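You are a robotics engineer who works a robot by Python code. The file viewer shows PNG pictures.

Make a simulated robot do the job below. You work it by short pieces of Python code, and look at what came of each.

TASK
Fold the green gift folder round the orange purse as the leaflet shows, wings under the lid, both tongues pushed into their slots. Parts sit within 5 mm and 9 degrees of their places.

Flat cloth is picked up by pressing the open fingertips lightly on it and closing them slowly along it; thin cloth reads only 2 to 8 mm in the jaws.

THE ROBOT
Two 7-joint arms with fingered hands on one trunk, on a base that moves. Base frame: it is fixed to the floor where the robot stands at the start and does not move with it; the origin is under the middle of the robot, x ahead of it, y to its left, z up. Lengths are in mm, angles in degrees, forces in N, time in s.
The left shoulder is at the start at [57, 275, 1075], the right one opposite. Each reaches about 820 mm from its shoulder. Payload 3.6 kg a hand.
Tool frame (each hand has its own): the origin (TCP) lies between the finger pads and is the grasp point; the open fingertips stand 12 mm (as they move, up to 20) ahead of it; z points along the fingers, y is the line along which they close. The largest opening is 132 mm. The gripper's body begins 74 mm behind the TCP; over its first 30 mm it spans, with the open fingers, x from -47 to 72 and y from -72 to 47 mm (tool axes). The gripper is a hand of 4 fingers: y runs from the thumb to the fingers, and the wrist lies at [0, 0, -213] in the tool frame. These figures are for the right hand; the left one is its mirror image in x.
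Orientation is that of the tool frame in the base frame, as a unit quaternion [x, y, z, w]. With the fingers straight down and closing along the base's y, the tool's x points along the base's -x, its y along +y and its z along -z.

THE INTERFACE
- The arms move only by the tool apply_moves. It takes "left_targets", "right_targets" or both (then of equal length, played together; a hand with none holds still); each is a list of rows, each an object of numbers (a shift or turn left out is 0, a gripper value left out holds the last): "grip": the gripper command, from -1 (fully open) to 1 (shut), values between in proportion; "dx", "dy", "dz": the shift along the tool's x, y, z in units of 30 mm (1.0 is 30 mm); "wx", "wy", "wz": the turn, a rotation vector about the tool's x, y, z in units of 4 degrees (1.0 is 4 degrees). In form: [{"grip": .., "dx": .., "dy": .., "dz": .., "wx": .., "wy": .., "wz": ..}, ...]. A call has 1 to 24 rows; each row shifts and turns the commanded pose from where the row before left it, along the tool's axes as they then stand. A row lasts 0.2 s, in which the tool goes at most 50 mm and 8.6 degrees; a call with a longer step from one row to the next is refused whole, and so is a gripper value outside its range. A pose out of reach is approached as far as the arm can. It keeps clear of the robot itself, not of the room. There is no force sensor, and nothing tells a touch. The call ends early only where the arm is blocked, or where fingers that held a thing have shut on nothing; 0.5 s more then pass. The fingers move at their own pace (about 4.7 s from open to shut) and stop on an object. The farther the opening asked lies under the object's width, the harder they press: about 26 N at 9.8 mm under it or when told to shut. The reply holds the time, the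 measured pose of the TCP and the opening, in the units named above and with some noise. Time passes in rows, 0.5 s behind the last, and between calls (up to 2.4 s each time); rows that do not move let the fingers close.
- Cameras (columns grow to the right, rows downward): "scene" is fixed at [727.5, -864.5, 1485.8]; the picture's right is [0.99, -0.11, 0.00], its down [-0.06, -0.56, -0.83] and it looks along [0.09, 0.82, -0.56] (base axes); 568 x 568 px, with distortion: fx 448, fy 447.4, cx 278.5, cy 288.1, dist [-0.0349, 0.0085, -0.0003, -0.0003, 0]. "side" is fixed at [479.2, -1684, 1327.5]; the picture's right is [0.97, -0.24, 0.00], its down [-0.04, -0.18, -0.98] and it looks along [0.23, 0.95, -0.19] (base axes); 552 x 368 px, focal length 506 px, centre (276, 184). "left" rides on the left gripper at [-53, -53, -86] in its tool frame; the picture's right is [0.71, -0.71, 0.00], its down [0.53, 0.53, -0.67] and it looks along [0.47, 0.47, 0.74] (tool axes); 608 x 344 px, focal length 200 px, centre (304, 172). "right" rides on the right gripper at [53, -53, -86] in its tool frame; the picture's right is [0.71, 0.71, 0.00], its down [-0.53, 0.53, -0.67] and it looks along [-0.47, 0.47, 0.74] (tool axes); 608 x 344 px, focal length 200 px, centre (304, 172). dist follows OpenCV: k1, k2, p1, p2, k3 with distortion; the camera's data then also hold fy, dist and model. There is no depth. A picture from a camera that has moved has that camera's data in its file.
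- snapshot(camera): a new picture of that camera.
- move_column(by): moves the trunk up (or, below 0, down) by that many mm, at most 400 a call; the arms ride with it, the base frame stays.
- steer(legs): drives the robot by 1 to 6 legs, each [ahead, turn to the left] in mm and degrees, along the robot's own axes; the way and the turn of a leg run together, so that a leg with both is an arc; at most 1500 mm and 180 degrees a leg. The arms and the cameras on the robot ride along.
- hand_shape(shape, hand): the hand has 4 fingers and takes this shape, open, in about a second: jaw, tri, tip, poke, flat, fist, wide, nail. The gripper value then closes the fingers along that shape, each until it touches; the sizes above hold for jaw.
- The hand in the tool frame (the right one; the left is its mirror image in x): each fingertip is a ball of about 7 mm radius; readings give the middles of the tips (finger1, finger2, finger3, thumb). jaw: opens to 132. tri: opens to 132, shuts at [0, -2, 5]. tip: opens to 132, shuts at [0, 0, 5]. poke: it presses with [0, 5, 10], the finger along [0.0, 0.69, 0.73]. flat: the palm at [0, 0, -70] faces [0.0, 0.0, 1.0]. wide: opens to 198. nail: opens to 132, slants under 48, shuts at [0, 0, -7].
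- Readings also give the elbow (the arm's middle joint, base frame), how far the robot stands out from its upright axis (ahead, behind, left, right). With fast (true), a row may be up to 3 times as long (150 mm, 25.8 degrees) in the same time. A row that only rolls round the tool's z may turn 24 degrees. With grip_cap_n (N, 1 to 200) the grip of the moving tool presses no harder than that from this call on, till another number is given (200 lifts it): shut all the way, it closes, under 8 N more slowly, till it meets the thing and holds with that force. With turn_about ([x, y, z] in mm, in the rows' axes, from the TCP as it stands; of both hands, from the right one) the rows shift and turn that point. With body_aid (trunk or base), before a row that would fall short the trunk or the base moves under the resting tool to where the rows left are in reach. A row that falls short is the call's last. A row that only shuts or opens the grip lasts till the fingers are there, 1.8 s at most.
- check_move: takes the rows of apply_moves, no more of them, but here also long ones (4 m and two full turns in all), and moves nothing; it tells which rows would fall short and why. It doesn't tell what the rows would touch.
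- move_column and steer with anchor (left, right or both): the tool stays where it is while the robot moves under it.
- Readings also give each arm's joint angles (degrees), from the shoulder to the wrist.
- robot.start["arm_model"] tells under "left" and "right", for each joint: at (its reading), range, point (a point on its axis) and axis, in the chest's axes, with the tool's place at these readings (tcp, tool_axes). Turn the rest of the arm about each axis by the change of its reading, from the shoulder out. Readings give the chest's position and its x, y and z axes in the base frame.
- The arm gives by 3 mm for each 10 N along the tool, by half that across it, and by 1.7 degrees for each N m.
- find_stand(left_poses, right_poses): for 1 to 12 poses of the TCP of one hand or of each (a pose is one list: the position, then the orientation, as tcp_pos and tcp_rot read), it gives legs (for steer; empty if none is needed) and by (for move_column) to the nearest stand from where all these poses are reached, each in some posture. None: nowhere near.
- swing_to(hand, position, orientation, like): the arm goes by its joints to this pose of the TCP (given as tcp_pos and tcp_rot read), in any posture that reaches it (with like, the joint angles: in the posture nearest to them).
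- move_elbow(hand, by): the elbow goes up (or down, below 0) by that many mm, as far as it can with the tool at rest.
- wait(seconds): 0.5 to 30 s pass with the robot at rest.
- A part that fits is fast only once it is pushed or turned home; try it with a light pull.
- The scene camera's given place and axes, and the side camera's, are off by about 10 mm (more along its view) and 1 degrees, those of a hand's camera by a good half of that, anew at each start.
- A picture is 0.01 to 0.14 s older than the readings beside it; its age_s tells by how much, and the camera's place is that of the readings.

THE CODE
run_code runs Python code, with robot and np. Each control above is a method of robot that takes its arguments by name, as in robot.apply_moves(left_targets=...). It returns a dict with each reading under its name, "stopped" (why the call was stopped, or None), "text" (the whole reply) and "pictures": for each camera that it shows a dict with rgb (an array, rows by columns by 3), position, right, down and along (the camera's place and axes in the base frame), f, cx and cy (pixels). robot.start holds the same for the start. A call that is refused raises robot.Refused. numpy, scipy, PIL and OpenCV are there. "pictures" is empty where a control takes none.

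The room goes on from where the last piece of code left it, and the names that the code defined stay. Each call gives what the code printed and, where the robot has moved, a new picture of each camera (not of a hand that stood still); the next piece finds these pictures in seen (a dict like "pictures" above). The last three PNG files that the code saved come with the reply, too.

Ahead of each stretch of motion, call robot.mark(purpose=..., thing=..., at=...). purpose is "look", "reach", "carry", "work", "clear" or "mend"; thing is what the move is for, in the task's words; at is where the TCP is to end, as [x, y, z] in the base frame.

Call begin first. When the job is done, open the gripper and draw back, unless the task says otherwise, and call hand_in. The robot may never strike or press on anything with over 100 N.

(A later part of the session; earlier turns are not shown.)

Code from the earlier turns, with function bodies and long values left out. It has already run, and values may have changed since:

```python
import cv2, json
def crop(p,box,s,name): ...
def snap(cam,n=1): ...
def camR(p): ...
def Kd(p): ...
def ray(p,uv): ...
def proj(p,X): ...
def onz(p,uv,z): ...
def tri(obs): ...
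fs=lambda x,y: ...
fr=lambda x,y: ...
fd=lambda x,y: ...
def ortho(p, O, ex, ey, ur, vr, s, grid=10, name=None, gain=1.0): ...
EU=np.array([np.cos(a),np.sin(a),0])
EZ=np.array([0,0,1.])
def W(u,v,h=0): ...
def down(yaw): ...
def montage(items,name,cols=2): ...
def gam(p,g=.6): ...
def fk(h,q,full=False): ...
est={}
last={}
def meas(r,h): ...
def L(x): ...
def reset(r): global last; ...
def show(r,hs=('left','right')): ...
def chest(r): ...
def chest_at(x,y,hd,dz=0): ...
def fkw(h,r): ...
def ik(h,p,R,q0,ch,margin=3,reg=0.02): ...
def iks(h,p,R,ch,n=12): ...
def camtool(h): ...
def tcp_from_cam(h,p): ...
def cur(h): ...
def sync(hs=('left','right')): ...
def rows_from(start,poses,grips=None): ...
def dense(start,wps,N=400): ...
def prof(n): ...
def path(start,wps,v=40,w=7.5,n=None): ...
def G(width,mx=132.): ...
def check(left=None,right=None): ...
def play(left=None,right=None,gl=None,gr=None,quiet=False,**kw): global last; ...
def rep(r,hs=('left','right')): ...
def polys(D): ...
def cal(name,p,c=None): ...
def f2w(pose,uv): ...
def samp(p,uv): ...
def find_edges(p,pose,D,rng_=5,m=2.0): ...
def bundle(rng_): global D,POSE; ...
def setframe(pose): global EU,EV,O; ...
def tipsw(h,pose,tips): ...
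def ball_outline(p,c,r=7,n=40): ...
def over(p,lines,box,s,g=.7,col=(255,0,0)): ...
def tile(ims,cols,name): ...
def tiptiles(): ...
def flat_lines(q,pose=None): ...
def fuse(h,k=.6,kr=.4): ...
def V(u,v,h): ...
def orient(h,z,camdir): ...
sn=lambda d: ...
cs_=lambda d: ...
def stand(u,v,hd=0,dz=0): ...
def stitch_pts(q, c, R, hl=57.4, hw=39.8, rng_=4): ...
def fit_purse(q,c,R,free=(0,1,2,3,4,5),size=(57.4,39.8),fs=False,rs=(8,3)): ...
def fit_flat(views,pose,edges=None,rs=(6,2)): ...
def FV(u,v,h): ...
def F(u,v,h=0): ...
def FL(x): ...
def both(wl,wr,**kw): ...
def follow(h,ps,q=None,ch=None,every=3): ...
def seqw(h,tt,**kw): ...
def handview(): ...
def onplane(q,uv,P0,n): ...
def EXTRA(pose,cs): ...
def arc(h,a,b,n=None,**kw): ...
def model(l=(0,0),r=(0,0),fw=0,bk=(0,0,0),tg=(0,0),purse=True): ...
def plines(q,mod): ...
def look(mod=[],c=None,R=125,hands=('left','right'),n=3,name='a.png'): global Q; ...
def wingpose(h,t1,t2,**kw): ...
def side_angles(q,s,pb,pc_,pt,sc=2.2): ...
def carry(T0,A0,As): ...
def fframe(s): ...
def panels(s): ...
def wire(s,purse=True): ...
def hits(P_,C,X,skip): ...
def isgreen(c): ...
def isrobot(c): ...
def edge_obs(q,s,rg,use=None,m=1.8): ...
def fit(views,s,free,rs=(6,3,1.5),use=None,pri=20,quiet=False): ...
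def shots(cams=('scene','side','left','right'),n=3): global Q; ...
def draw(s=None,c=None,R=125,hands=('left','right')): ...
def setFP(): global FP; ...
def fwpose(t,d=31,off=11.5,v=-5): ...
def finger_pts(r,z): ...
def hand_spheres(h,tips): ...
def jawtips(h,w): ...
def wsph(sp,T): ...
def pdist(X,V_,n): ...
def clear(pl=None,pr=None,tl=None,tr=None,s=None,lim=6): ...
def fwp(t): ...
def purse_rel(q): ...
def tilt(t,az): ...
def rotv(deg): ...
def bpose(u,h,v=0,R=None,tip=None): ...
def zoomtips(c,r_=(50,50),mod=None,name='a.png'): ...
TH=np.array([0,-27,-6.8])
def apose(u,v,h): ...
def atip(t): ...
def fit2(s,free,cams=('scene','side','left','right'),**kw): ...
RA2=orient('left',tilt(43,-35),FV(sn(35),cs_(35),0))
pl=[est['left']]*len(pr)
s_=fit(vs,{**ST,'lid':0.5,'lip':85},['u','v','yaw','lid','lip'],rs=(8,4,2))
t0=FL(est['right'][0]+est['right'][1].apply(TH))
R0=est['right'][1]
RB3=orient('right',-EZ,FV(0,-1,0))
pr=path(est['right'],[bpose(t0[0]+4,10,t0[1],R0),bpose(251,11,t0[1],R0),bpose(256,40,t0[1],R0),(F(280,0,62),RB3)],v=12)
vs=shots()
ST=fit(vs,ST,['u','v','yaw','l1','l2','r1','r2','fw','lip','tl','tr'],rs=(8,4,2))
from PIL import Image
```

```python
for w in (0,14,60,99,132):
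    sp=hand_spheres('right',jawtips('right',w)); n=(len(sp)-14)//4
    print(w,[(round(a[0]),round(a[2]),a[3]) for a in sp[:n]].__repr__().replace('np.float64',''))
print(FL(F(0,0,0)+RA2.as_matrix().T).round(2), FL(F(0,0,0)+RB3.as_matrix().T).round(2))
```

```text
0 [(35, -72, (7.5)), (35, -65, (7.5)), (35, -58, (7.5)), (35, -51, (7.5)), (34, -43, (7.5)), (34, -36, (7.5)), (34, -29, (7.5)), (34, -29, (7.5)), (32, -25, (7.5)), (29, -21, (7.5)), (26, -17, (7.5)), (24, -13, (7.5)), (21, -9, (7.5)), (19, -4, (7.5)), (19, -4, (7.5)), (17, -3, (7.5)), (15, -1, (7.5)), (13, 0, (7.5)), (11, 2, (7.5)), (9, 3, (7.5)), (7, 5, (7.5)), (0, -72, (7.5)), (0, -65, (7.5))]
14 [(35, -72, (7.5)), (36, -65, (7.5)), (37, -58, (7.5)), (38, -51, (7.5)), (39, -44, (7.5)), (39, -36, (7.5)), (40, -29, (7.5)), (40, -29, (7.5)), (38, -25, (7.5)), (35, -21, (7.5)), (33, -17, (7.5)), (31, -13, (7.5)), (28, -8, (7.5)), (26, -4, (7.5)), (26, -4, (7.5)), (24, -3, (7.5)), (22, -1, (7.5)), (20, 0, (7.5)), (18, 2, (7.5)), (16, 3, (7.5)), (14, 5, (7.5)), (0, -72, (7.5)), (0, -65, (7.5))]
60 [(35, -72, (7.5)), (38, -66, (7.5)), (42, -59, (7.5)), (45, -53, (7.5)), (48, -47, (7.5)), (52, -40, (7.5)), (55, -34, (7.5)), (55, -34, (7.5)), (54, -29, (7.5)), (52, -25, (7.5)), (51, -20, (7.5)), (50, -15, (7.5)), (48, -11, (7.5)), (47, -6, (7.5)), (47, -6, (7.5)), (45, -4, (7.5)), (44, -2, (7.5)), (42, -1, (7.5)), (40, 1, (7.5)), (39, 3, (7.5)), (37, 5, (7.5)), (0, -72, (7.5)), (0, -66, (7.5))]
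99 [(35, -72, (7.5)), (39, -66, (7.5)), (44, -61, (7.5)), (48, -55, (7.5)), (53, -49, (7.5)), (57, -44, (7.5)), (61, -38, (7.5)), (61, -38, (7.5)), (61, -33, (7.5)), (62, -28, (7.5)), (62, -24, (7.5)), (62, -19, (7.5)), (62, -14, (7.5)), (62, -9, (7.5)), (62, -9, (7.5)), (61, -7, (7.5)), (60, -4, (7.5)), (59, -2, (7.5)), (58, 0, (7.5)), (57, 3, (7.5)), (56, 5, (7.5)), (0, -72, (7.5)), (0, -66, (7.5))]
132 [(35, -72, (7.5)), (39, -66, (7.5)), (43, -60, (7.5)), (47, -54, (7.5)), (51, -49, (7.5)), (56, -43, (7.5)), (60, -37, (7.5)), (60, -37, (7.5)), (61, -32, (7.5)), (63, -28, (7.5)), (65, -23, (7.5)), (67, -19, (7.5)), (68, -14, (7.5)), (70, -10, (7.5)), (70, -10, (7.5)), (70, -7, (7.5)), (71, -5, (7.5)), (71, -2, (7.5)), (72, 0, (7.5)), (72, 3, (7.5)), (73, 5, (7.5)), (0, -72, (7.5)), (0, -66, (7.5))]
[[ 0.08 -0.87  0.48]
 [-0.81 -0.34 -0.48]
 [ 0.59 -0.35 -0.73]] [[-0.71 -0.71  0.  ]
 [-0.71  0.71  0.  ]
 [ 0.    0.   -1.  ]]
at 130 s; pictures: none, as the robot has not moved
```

```python
azA=-25; RA3=orient('left',tilt(27,azA),FV(-sn(azA),cs_(azA),0))
wB=116; rB=(wB/2+7)/np.sqrt(2)
def bp(u,h,t=2,v=0,r=None):
    # near-pair ball centres at (u,h); hand top leaned toward the robot by t
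    r=rB if r is None else r
    R=rotv(-t)*orient('right',-EZ,FV(0,-1,0)); z=R.apply([0,0,1]); f=rotv(-t).apply(FV(1,0,0))
    return (F(u,v,h)+r*f-5*z,R)
print(FL(tipsw('right',bp(262,8),jawtips('right',wB))).round(1))
wl=[(F(148,44,31),RA2),(F(172,6,30),RA3),(F(178,-3,13.2),RA3)]
wr=[bp(258,40),bp(264,20),bp(262,9)]
pl,pr=both(wl,wr,v=22)
print(len(pl)); follow('left',pl); follow('right',pr); clear(pl,pr,tr=jawtips('right',126)); check(pl,pr)
print(FL(tipsw('left',wl[-1],last['left_fingertips'])).round(1))
```

```text
[[262.  -46.    8. ]
 [262.   46.    8. ]
 [353.9  46.   11.2]
 [353.9 -46.   11.2]]
5
left 0 [91. 36. 26.] [109.  20. -99.  87.  72. -31. -83.] 0.0 elbow [-161.  355.  292.] wrist [-23. 126. 182.]
left 3 [113. -12.  23.] [ 109.    1.  -90.   54.   98.  -54. -108.] 0.0 elbow [-156.  256.  261.] wrist [ 32.  41. 213.]
left 4 [115. -16.  13.] [ 109.   -1.  -91.   52.   98.  -53. -109.] 0.0 elbow [-156.  249.  253.] wrist [ 34.  36. 203.]
right 0 [223. -28.  60.] [ 113.   41. -120.   56.  132.  -74.  -86.] 0.0 elbow [  -6. -198.  330.] wrist [221. -28. 273.]
right 3 [246. -31.  23.] [ 108.   37. -120.   49.  132.  -72.  -89.] 0.0 elbow [   3. -185.  298.] wrist [239. -30. 236.]
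right 4 [244. -31.  16.] [ 107.   37. -121.   50.  131.  -71.  -89.] 0.0 elbow [   3. -186.  296.] wrist [237. -30. 228.]
3 l[41]-lid:4 r[41]-tl:4 r[20]-tr:4
4 l[41]-lid:-5 l[41]-table:-3 r[40]-tl:1 r[19]-tr:1 r[20]-table:2
left hand would fall short: row 5 (row 5: the arm would meet the robot's body; short by 12.0 mm and 0.0 degrees; the last pose is in reach with the trunk moved by -250.0 mm; with body_aid the robot looks for a place from which the rows are in reach)
left fingertips at the last pose, as now bent (base frame): [[743.0, 91.0, 856.0], [738.0, 72.0, 856.0], [755.0, 68.0, 865.0], [760.0, 87.0, 865.0]]
right fingertips at the last pose, as now bent (base frame): [[832.0, 47.0, 860.0], [815.0, 147.0, 859.0], [912.0, 164.0, 861.0], [933.0, 66.0, 863.0]]
[[176.3   9.4   3.9]
 [168.   -9.3   3.4]
 [183.9 -16.8  13.6]
 [192.3   0.6  12.9]]
at 130 s; pictures: scene, side
```

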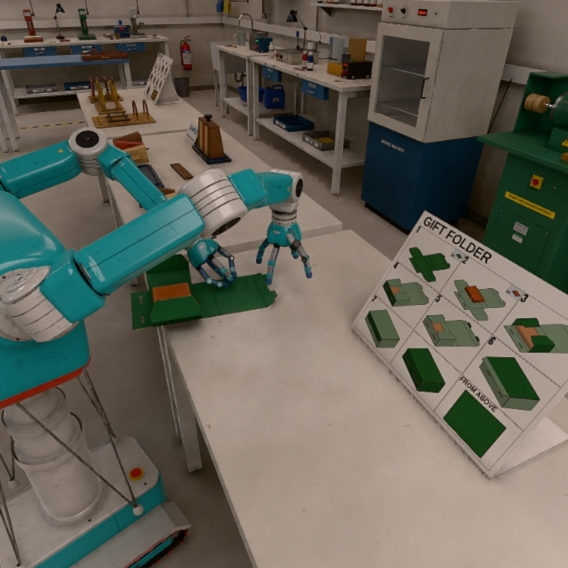

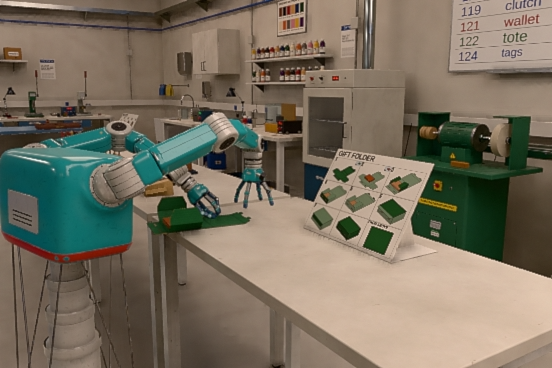

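```python
for t_,az_,u_,v_ in((27,-45,175,0),(25,-60,175,0),(25,-45,170,3),(20,-60,168,3),(30,-50,176,0)):
    R_=orient('left',tilt(t_,az_),FV(-sn(az_),cs_(az_),0))
    pl=path(est['left'],[(F(148,44,31),RA2),(F(u_-4,v_+8,30),R_),(F(u_,v_,12),R_)],v=22)
    print(t_,az_,u_,v_,robot.check_move(left_targets=rows_from(est['left'],pl))['text'].split('\n')[0][:160]); follow('left',pl[-1:])
```

```text
27 -45 175 0 every row is in reach
left 0 [113. -13.  12.] [ 102.    1.  -80.   49.   99.  -58. -138.] 0.0 elbow [-152.  266.  225.] wrist [ 54.  64. 202.]
25 -60 175 0 left hand would fall short: row 8, 9, 10 (row 8: the arm would meet the robot's body; short by 7.0 mm and 2.0 degrees; no clear posture reaches the last pose fr
left 0 [113. -13.  12.] [ 100.   -5.  -73.   34.  102.  -66. -164.] 0.1 elbow [-157.  239.  213.] wrist [ 79.  71. 205.]
25 -45 170 3 every row is in reach
left 0 [108.  -9.  12.] [ 102.    1.  -81.   48.   99.  -60. -138.] 0.0 elbow [-152.  265.  228.] wrist [ 54.  63. 205.]
20 -60 168 3 left hand would fall short: row 8 (row 8: the arm would meet the robot's body; short by 9.0 mm and 4.0 degrees; no clear posture reaches the last pose from here
left 0 [106.  -9.  12.] [ 103.   -8.  -74.   29.  102.  -71. -165.] 0.1 elbow [-161.  221.  219.] wrist [ 79.  59. 212.]
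30 -50 176 0 every row is in reach
left 0 [114. -13.  12.] [ 100.    2.  -79.   50.   99.  -56. -145.] 0.0 elbow [-151.  278.  218.] wrist [ 57.  77. 196.]
at 130 s; pictures: scene, side
```

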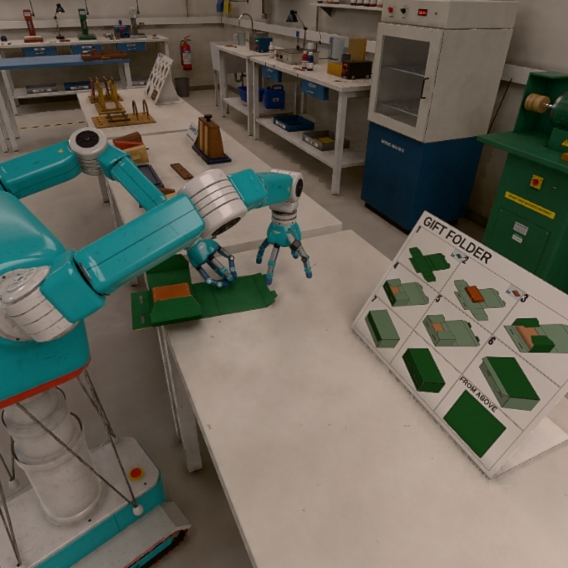

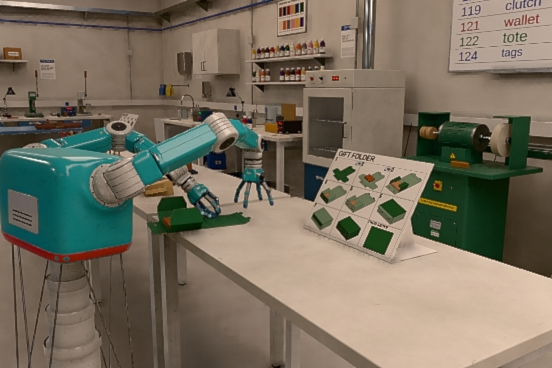

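```python
azA=-42; RA3=orient('left',tilt(28,azA),FV(-sn(azA),cs_(azA),0))
wl=[(F(147,45,30),RA2),(F(172,6,30),RA3),(F(176,0,20),RA3),(F(176.3,-0.4,13.3),RA3)]
wr=[bp(256,42),bp(268,22),bp(265,10),bp(262,9)]
pl,pr=both(wl,wr,v=18)
if check(pl,pr):
    robot.mark(purpose='reach',thing='gift folder: lid and tongues',at=wr[-1][0].tolist())
    r=play(pl,pr,gr=G(wB),grip_cap_n=200)
    vs=shots(); ST=fit(vs,ST,['u','v','yaw','lip','tl','tr'],rs=(6,3,1.5)); setFP()
    print(FL(tipsw('right',cur('right'),last['right_fingertips'])).round(1))
    draw(ST,c=F(220,0,20),R=130)
```

```text
every row is in reach
left fingertips at the last pose, as now bent (base frame): [[744.0, 94.0, 856.0], [734.0, 77.0, 856.0], [749.0, 68.0, 865.0], [759.0, 85.0, 865.0]]
right fingertips at the last pose, as now bent (base frame): [[832.0, 47.0, 860.0], [815.0, 147.0, 859.0], [913.0, 164.0, 861.0], [933.0, 66.0, 863.0]]
t 132.4 chest [225.0, -43.8, 1053.4] ["left joints allow a turn about the tool's z of: [40.0, 0.0]", "right joints allow a turn about the tool's z of: [270.0, -90.0]"]
  left uvh [115.3  -11.86  15.13] err [1.15 1.37 1.83] rot err [ 0.05 -0.04  0.29] w 14.3 q [103.7, 1.7, -84.6, 51.1, 100.5, -54.1, -132.7] 
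    tips [[-11.9, -0.4, 3.6], [-0.2, 12.4, 3.8], [14.3, -0.1, 4.7], [0.5, -13.7, 5.5]]
  right uvh [244.53 -30.52  15.18] err [ 0.06 -0.02 -0.42] rot err [0.08 0.1  0.11] w 115.4 q [106.4, 37.6, -118.8, 49.9, 129.7, -71.4, -88.0] 
    tips [[64.1, -0.8, 4.3], [0.3, 64.6, 5.8], [-65.2, 0.3, 5.9], [0.1, -65.0, 5.1]]
u=-60.4(0.2) v=10.3(0.2) yaw=-7.4(0.0) lip=16.0(0.9) tl=2.6(2.4) tr=2.5(2.7) [110, 87, 30, 57] mad 0.17
[[262.9 -46.7   9.4]
 [262.1  44.6   7.9]
 [353.8  45.2  10.8]
 [353.5 -47.1  11.5]]
at 132 s; pictures: scene, right, left, side, a.png, b.png
```

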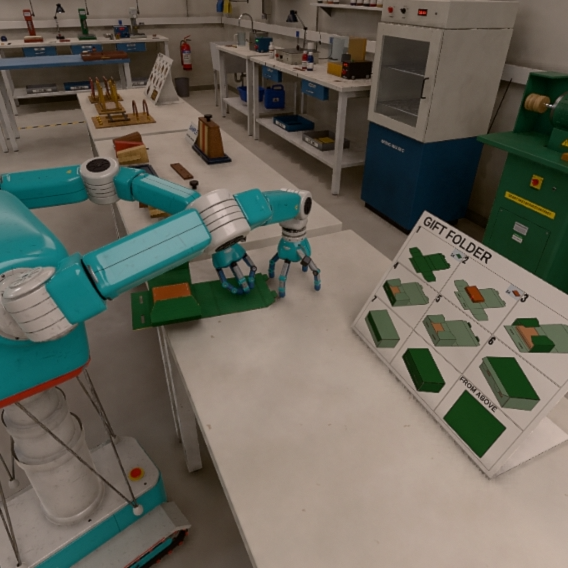

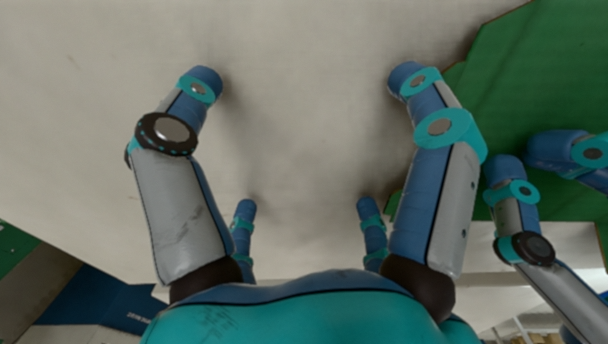

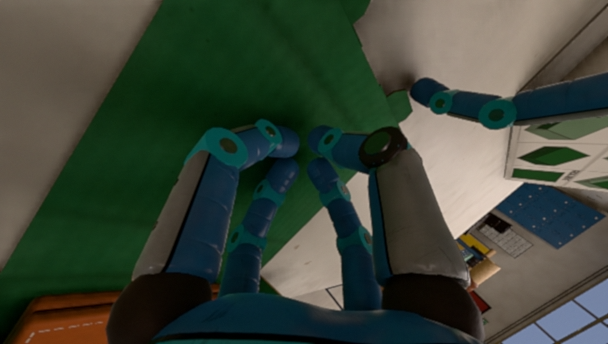

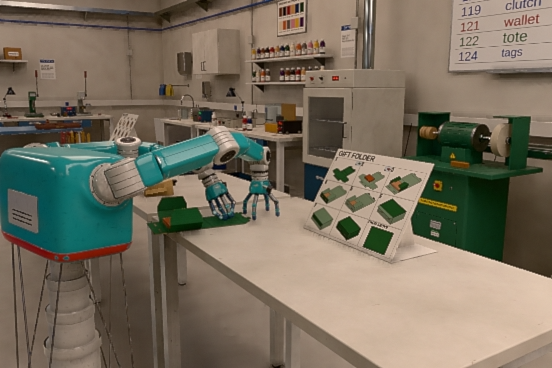

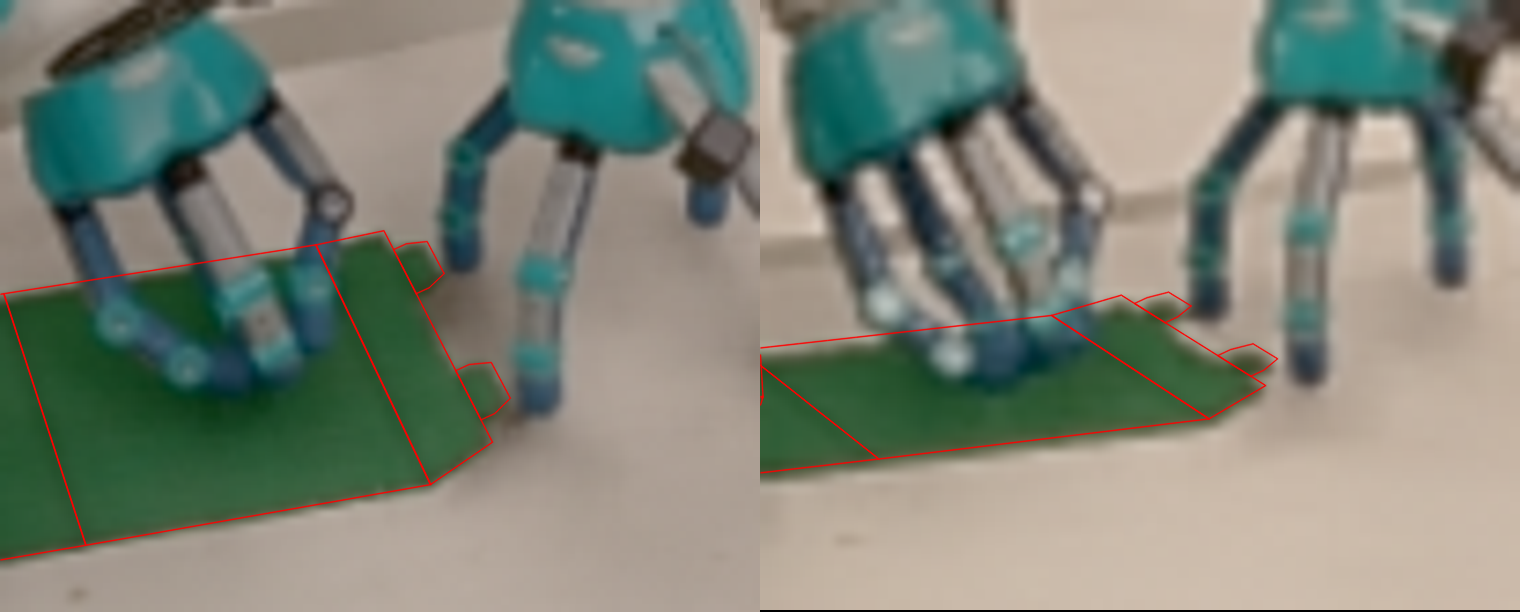

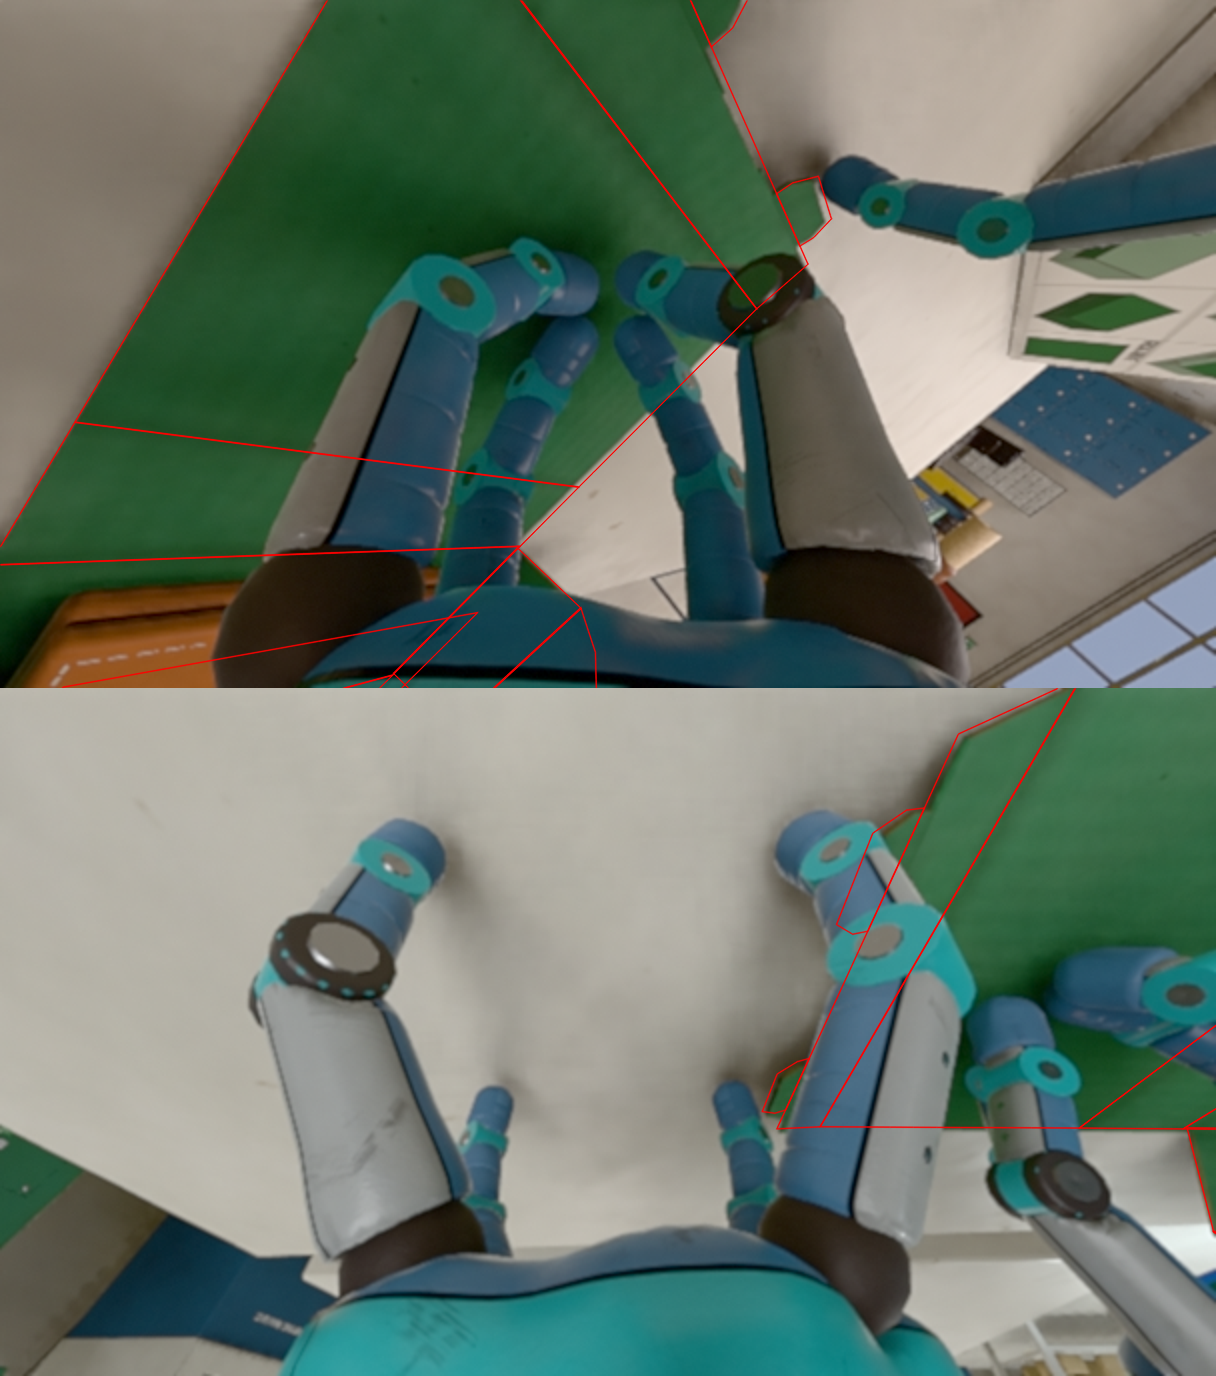

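```python
def balls(q,hs=('left','right')):
    out=[]
    for h in hs:
        for c in tipsw(h,tcp_from_cam(h,RAW[h]) if 'RAW' in globals() else cur(h),last[h+'_fingertips']):
            d=c-q['position']; d/=np.linalg.norm(d); a=np.cross(d,EZ+.1*EU); a/=np.linalg.norm(a); b=np.cross(d,a)
            if (c-q['position'])@q['along']>15: out.append(proj(q,[c+7*(a*np.cos(t)+b*np.sin(t)) for t in np.linspace(0,2*np.pi,25)]))
    return out
def zoom(items,name='a.png',mod=True,hs=('right',)):
    ims=[]
    for cam,c,rr in items:
        q=Q[cam]; x,y=proj(q,c)[0].astype(int); ims.append(over(q,(plines(q,wire(ST))+balls(q,hs)) if mod else [],(x-rr,y-rr,x+rr,y+rr),240/rr,.55))
    tile(ims,min(4,len(ims)),name)
it=[('right',F(252,45,10),30),('right',F(252,-45,10),50),('left',F(252,-45,10),30),('scene',F(250,0,10),20)]
zoom(it); zoom(it,'b.png',False)
```

```text
at 132 s; pictures: a.png, b.png
```

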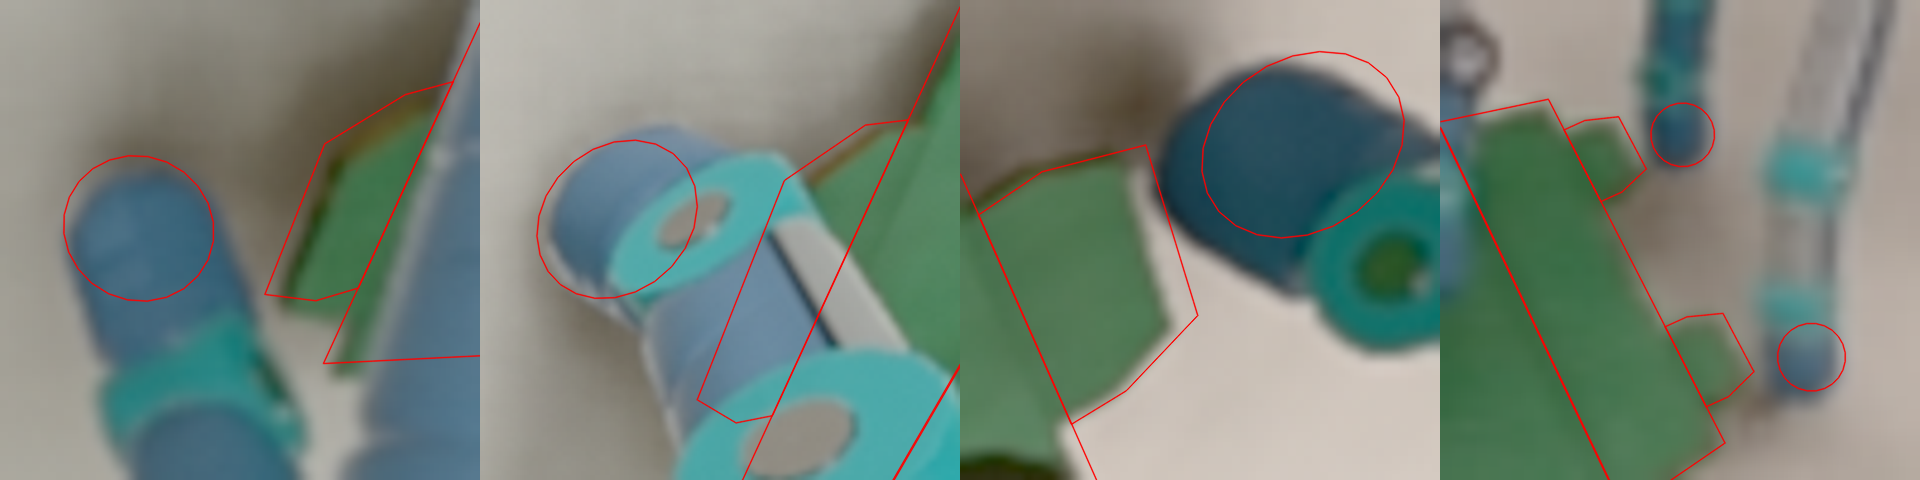

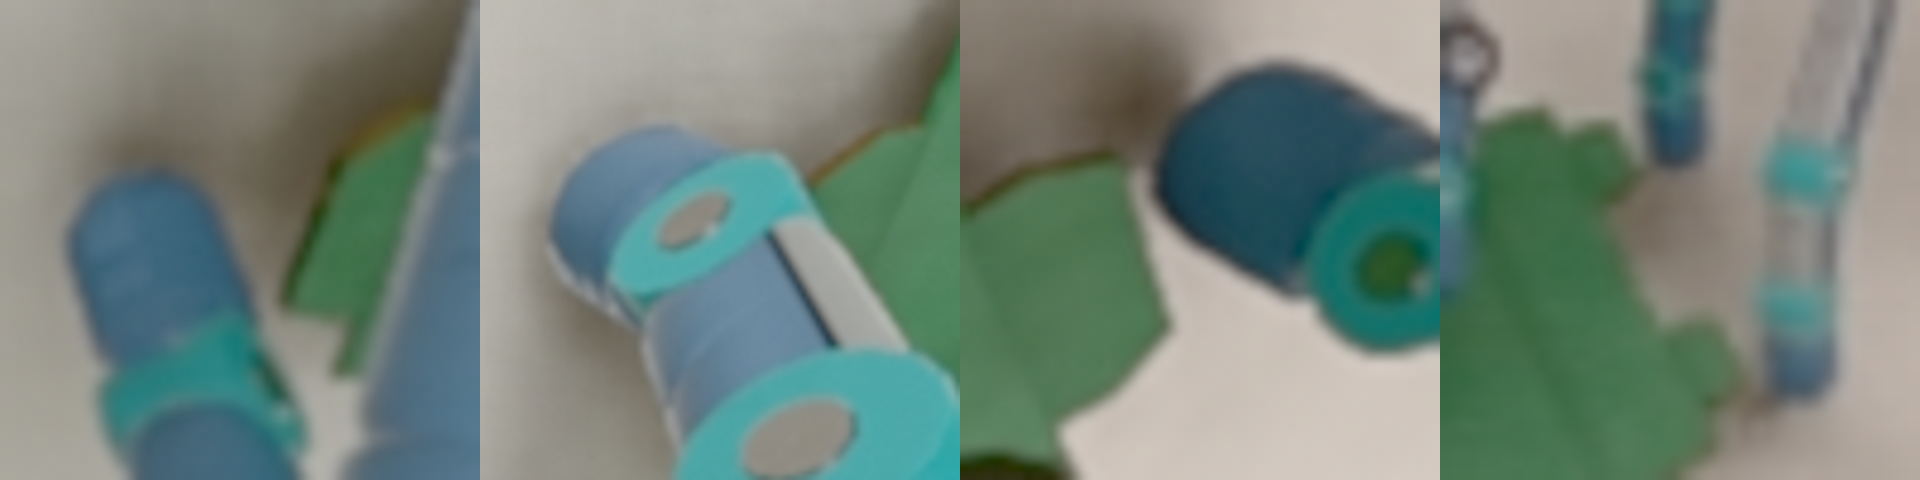

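```python
wr=[bp(256.2,8.8),bp(253,12.6),bp(250,16.5),bp(246.2,21.3)]
robot.mark(purpose='work',thing='gift folder: tongues',at=bp(234,25)[0].tolist())
r=play(None,path(est['right'],wr,v=4))
vs=shots(); ST=fit(vs,{**ST,'lip':31,'tl':28,'tr':28},['u','v','yaw','lid','lip','tl','tr'],rs=(6,3,1.5))
it=[('right',F(245,45,20),30),('right',F(235,-55,20),60),('left',F(240,-45,20),40),('scene',F(240,0,10),20)]
zoom(it); zoom(it[:3]+[('side',F(240,0,10),15)],'b.png',False)
```

```text
t 134.5 chest [224.6, -44.1, 1053.5] ["right joints allow a turn about the tool's z of: [260.0, -90.0]"]
  right uvh [230.59 -29.16  27.19] err [ 1.46 -1.62 -0.71] rot err [ 0.01  0.11 -0.26] w 115.4 q [110.3, 39.6, -121.5, 56.6, 131.2, -69.5, -85.3] 
    tips [[64.8, -0.3, 4.9], [0.5, 62.7, 5.3], [-65.2, 0.3, 5.9], [0.1, -65.0, 5.1]]
u=-61.1(0.3) v=9.2(0.3) yaw=-7.6(0.0) lid=-0.2(0.1) lip=36.8(0.8) tl=14.1(1.5) tr=15.4(1.6) [108, 88, 73, 59] mad 0.21
at 134 s; pictures: scene, right, side, a.png, b.png
```

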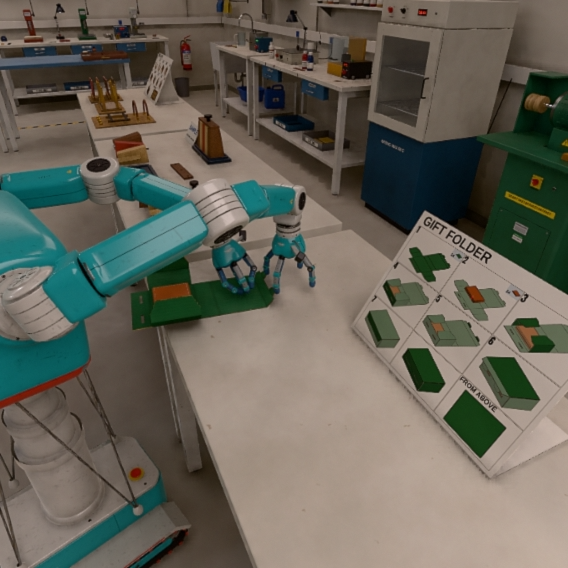

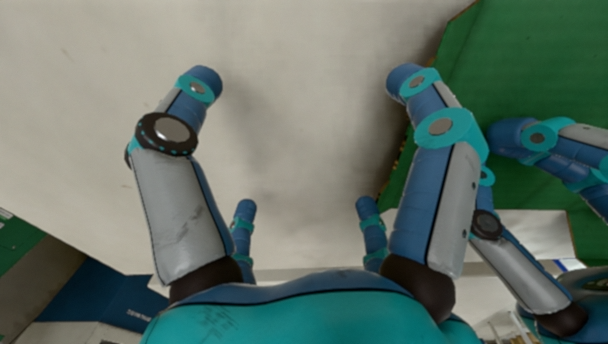

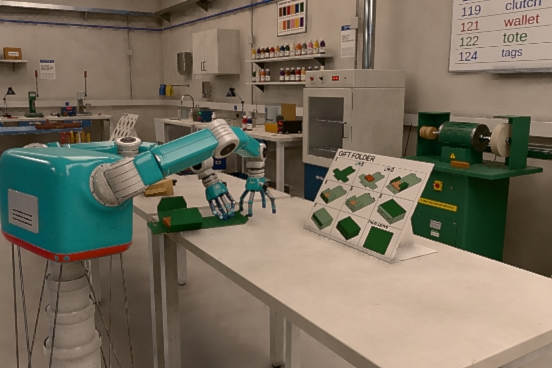

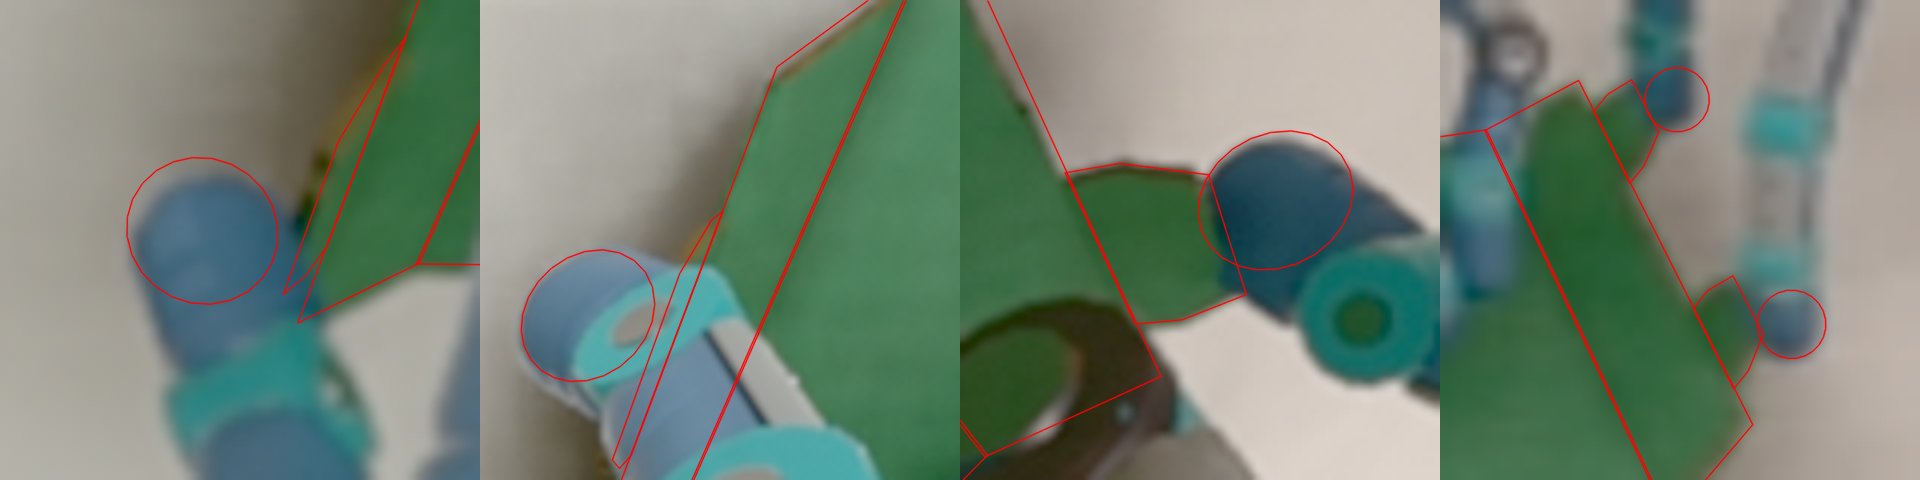

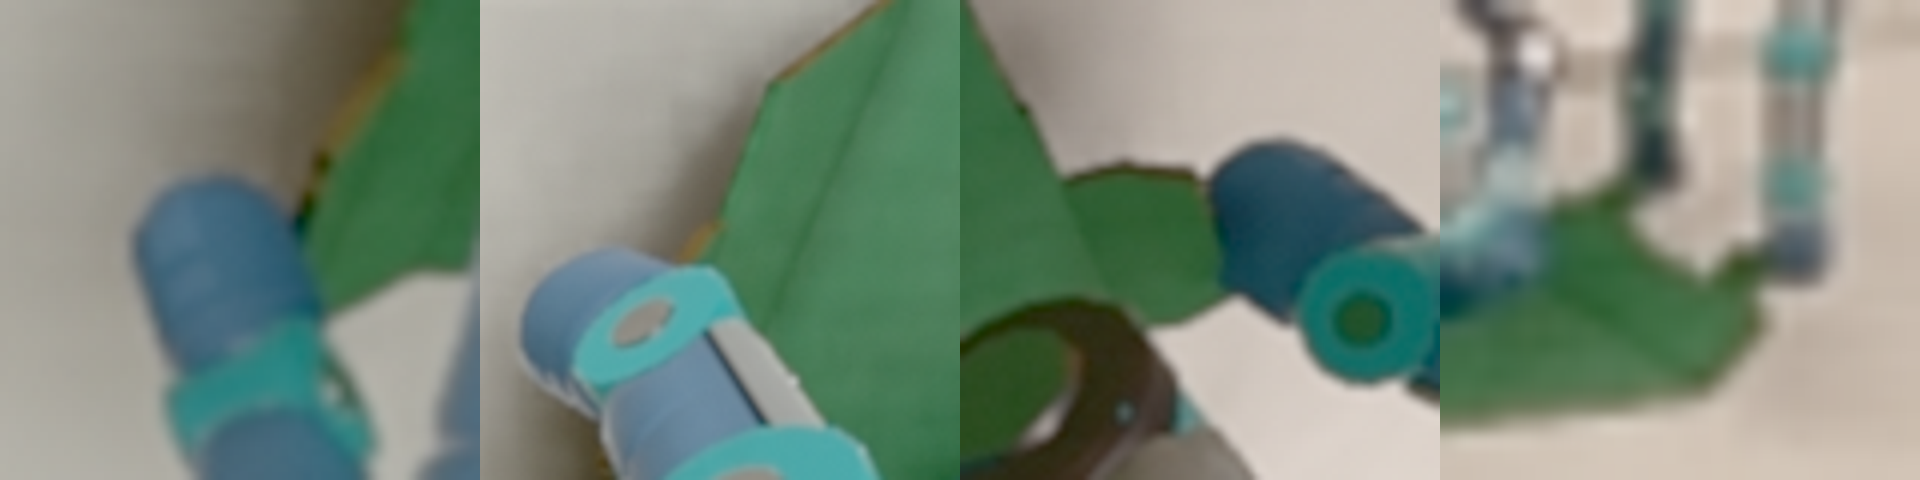

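```python
wr=[bp(242,24.3),bp(237.5,26.8)]
r=play(None,path(est['right'],wr,v=4))
vs=shots(); ST=fit(vs,{**ST,'lip':43,'tl':45,'tr':45},['u','v','yaw','lid','lip','tl','tr'],rs=(6,3,1.5))
it=[('right',F(235,45,25),30),('right',F(230,-55,20),60),('left',F(235,-45,20),40),('left',F(230,45,20),60)]
zoom(it); zoom(it[:3]+[('side',F(240,0,10),15)],'b.png',False)
```

```text
t 135.5 chest [224.5, -44.2, 1053.5] ["right joints allow a turn about the tool's z of: [260.0, -90.0]"]
  right uvh [222.6  -28.04  32.4 ] err [ 2.09 -1.64 -1.  ] rot err [-0.01 -0.01  0.22] w 115.6 q [111.8, 40.9, -121.5, 59.9, 130.6, -69.0, -83.8] 
    tips [[64.7, 0.3, 4.6], [-0.5, 64.6, 4.5], [-65.2, 0.3, 5.9], [0.1, -65.0, 5.1]]
u=-62.2(0.3) v=9.2(0.3) yaw=-7.6(0.1) lid=-0.0(0.1) lip=53.2(0.8) tl=15.2(4.8) tr=9.5(2.0) [106, 87, 63, 41] mad 0.22
at 136 s; pictures: scene, right, side, a.png, b.png
```

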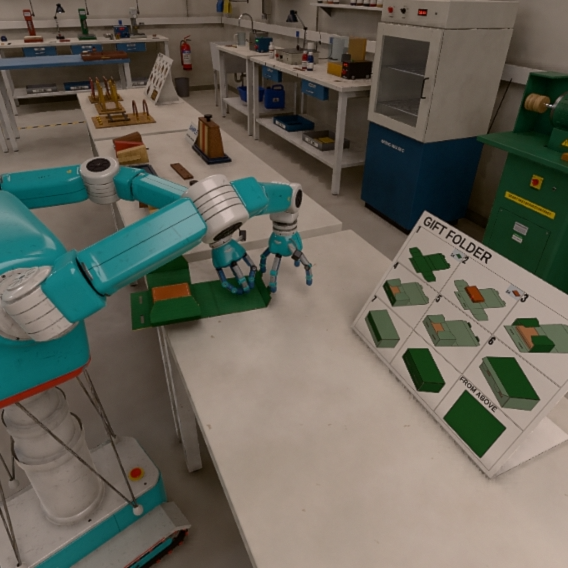

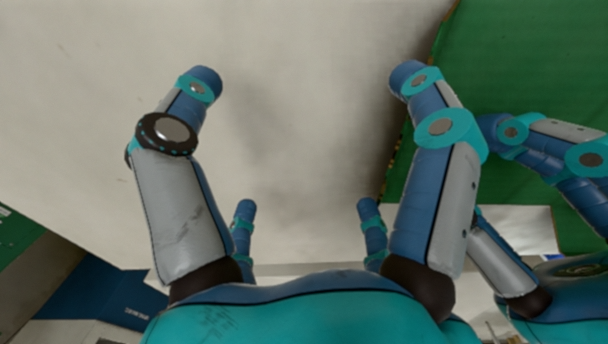

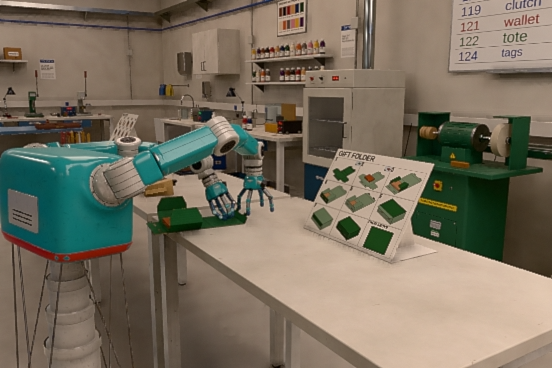

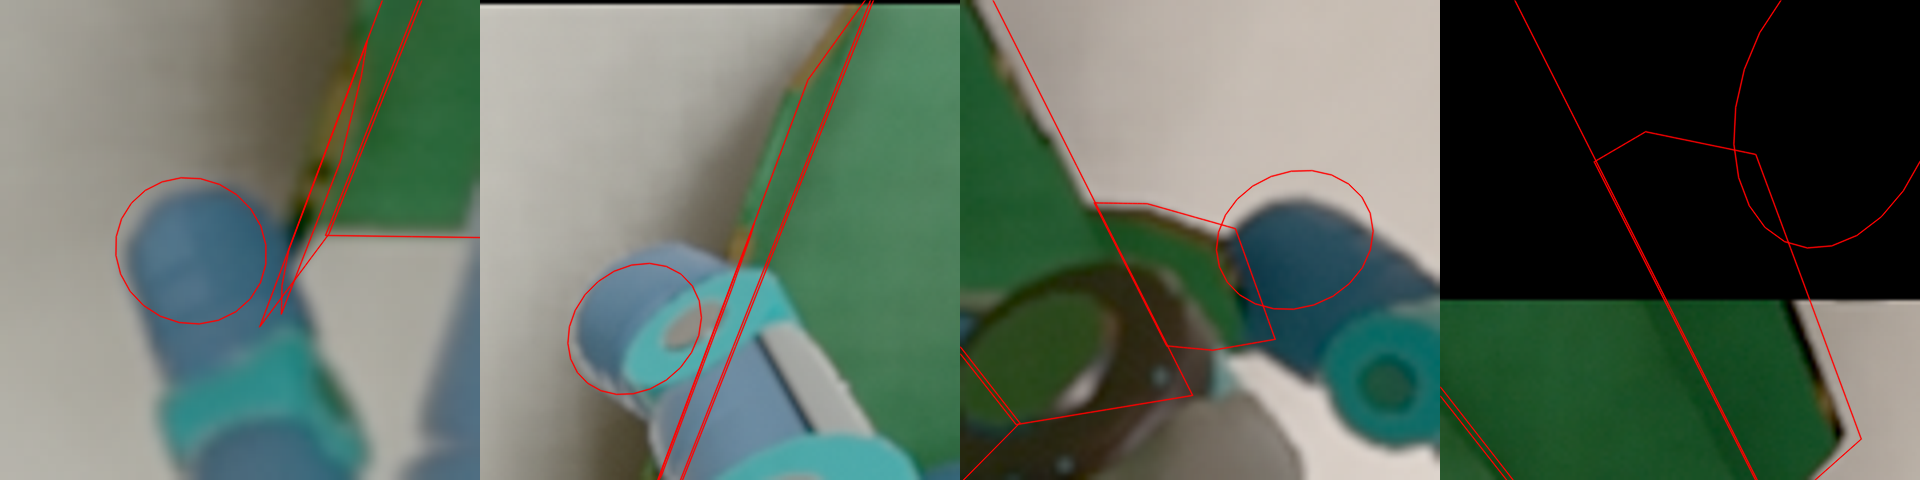

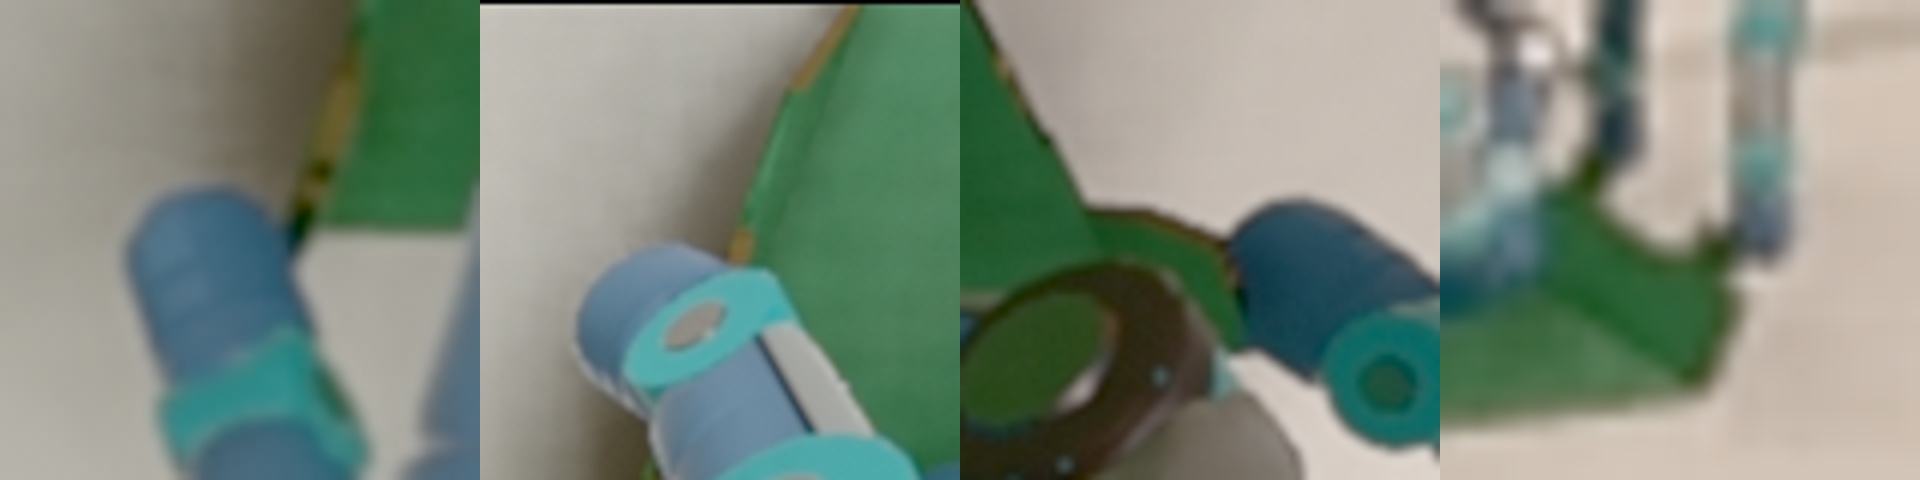

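```python
def wire2(s,keys=None):
    out=[]
    for k,(V_,n,*_) in panels(s).items():
        if keys and k not in keys: continue
        for sd in(1,-1): out.append(np.vstack([V_,V_[:1]])+sd*n)
    return out
def zoom(items,name='a.png',mod=True,hs=('right',),keys=('lip','tl','tr'),s=None):
    ims=[]
    for m in ((True,False) if mod else (False,)):
      for cam,c,rr in items:
        q=Q[cam]; x,y=proj(q,c)[0].astype(int); ims.append(over(q,(plines(q,wire2(s or ST,keys))) if m else [],(x-rr,y-rr,x+rr,y+rr),240/rr,.55)[:480,:480])
    ims=[cv2.resize(i,(480,480)) for i in ims]
    tile(ims,len(items),name)
wr=[bp(231.5,32.5,v=.5),bp(224,36,v=.5)]
pr=path(est['right'],wr,v=4); pl=path(est['left'],[(est['left'][0]-1.8*EZ,RA3)],n=2); pl+=[pl[-1]]*(len(pr)-2)
clear(pl,pr,lim=2)
r=play(pl,pr)
vs=shots(); ST=fit(vs,{**ST,'lip':68,'tl':45,'tr':45},['u','v','yaw','lid','lip','tl','tr'],rs=(6,3,1.5))
zoom([('right',F(225,45,30),30),('right',F(225,-55,20),60),('left',F(225,-20,20),70),('side',F(225,0,20),15)])
```

```text
0 l[41]-lid:-5 l[41]-table:-3 r[40]-tl:-3 r[19]-tr:-4
1 l[41]-lid:-6 l[41]-table:-4 r[41]-tl:-4 r[20]-tr:-5
2 l[41]-lid:-6 l[41]-table:-4 r[41]-tl:-6 r[20]-tr:-6
3 l[41]-lid:-6 l[41]-table:-4 r[41]-tl:-5 r[20]-tr:-4
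4 l[41]-lid:-6 l[41]-table:-4 r[41]-tl:-2 r[20]-tr:-1
5 l[41]-lid:-6 l[41]-table:-4 r[41]-tl:-0 r[20]-tr:1
6 l[41]-lid:-6 l[41]-table:-4 r[41]-tl:1 r[20]-tr:2
t 137.6 chest [224.2, -44.3, 1053.5] ["left joints allow a turn about the tool's z of: [40.0, 0.0]", "right joints allow a turn about the tool's z of: [260.0, -90.0]"]
  left uvh [114.87 -13.95  16.94] err [ 0.72 -0.72  5.44] rot err [ 0.06 -0.18  0.21] w 13.9 q [103.9, 1.9, -84.5, 51.5, 100.4, -54.0, -132.4] 
    tips [[-13.8, -0.3, 4.4], [0.9, 14.0, 5.3], [14.3, -0.1, 4.7], [0.5, -13.7, 5.5]]
  right uvh [207.43 -24.45  43.57] err [ 0.25 -0.29  0.97] rot err [ 0.02 -0.16  0.09] w 116.3 q [114.1, 42.8, -121.5, 65.5, 129.7, -68.0, -80.5] 
    tips [[64.7, 0.3, 4.6], [-0.6, 65.0, 5.6], [-65.2, 0.3, 5.9], [0.1, -65.0, 5.1]]
u=-61.0(0.4) v=11.0(0.3) yaw=-7.7(0.1) lid=-0.1(0.2) lip=70.3(0.4) tl=73.9(25.2) tr=38.6(10.0) [102, 80, 25, 59] mad 0.15
at 138 s; pictures: scene, right, side, a.png
```

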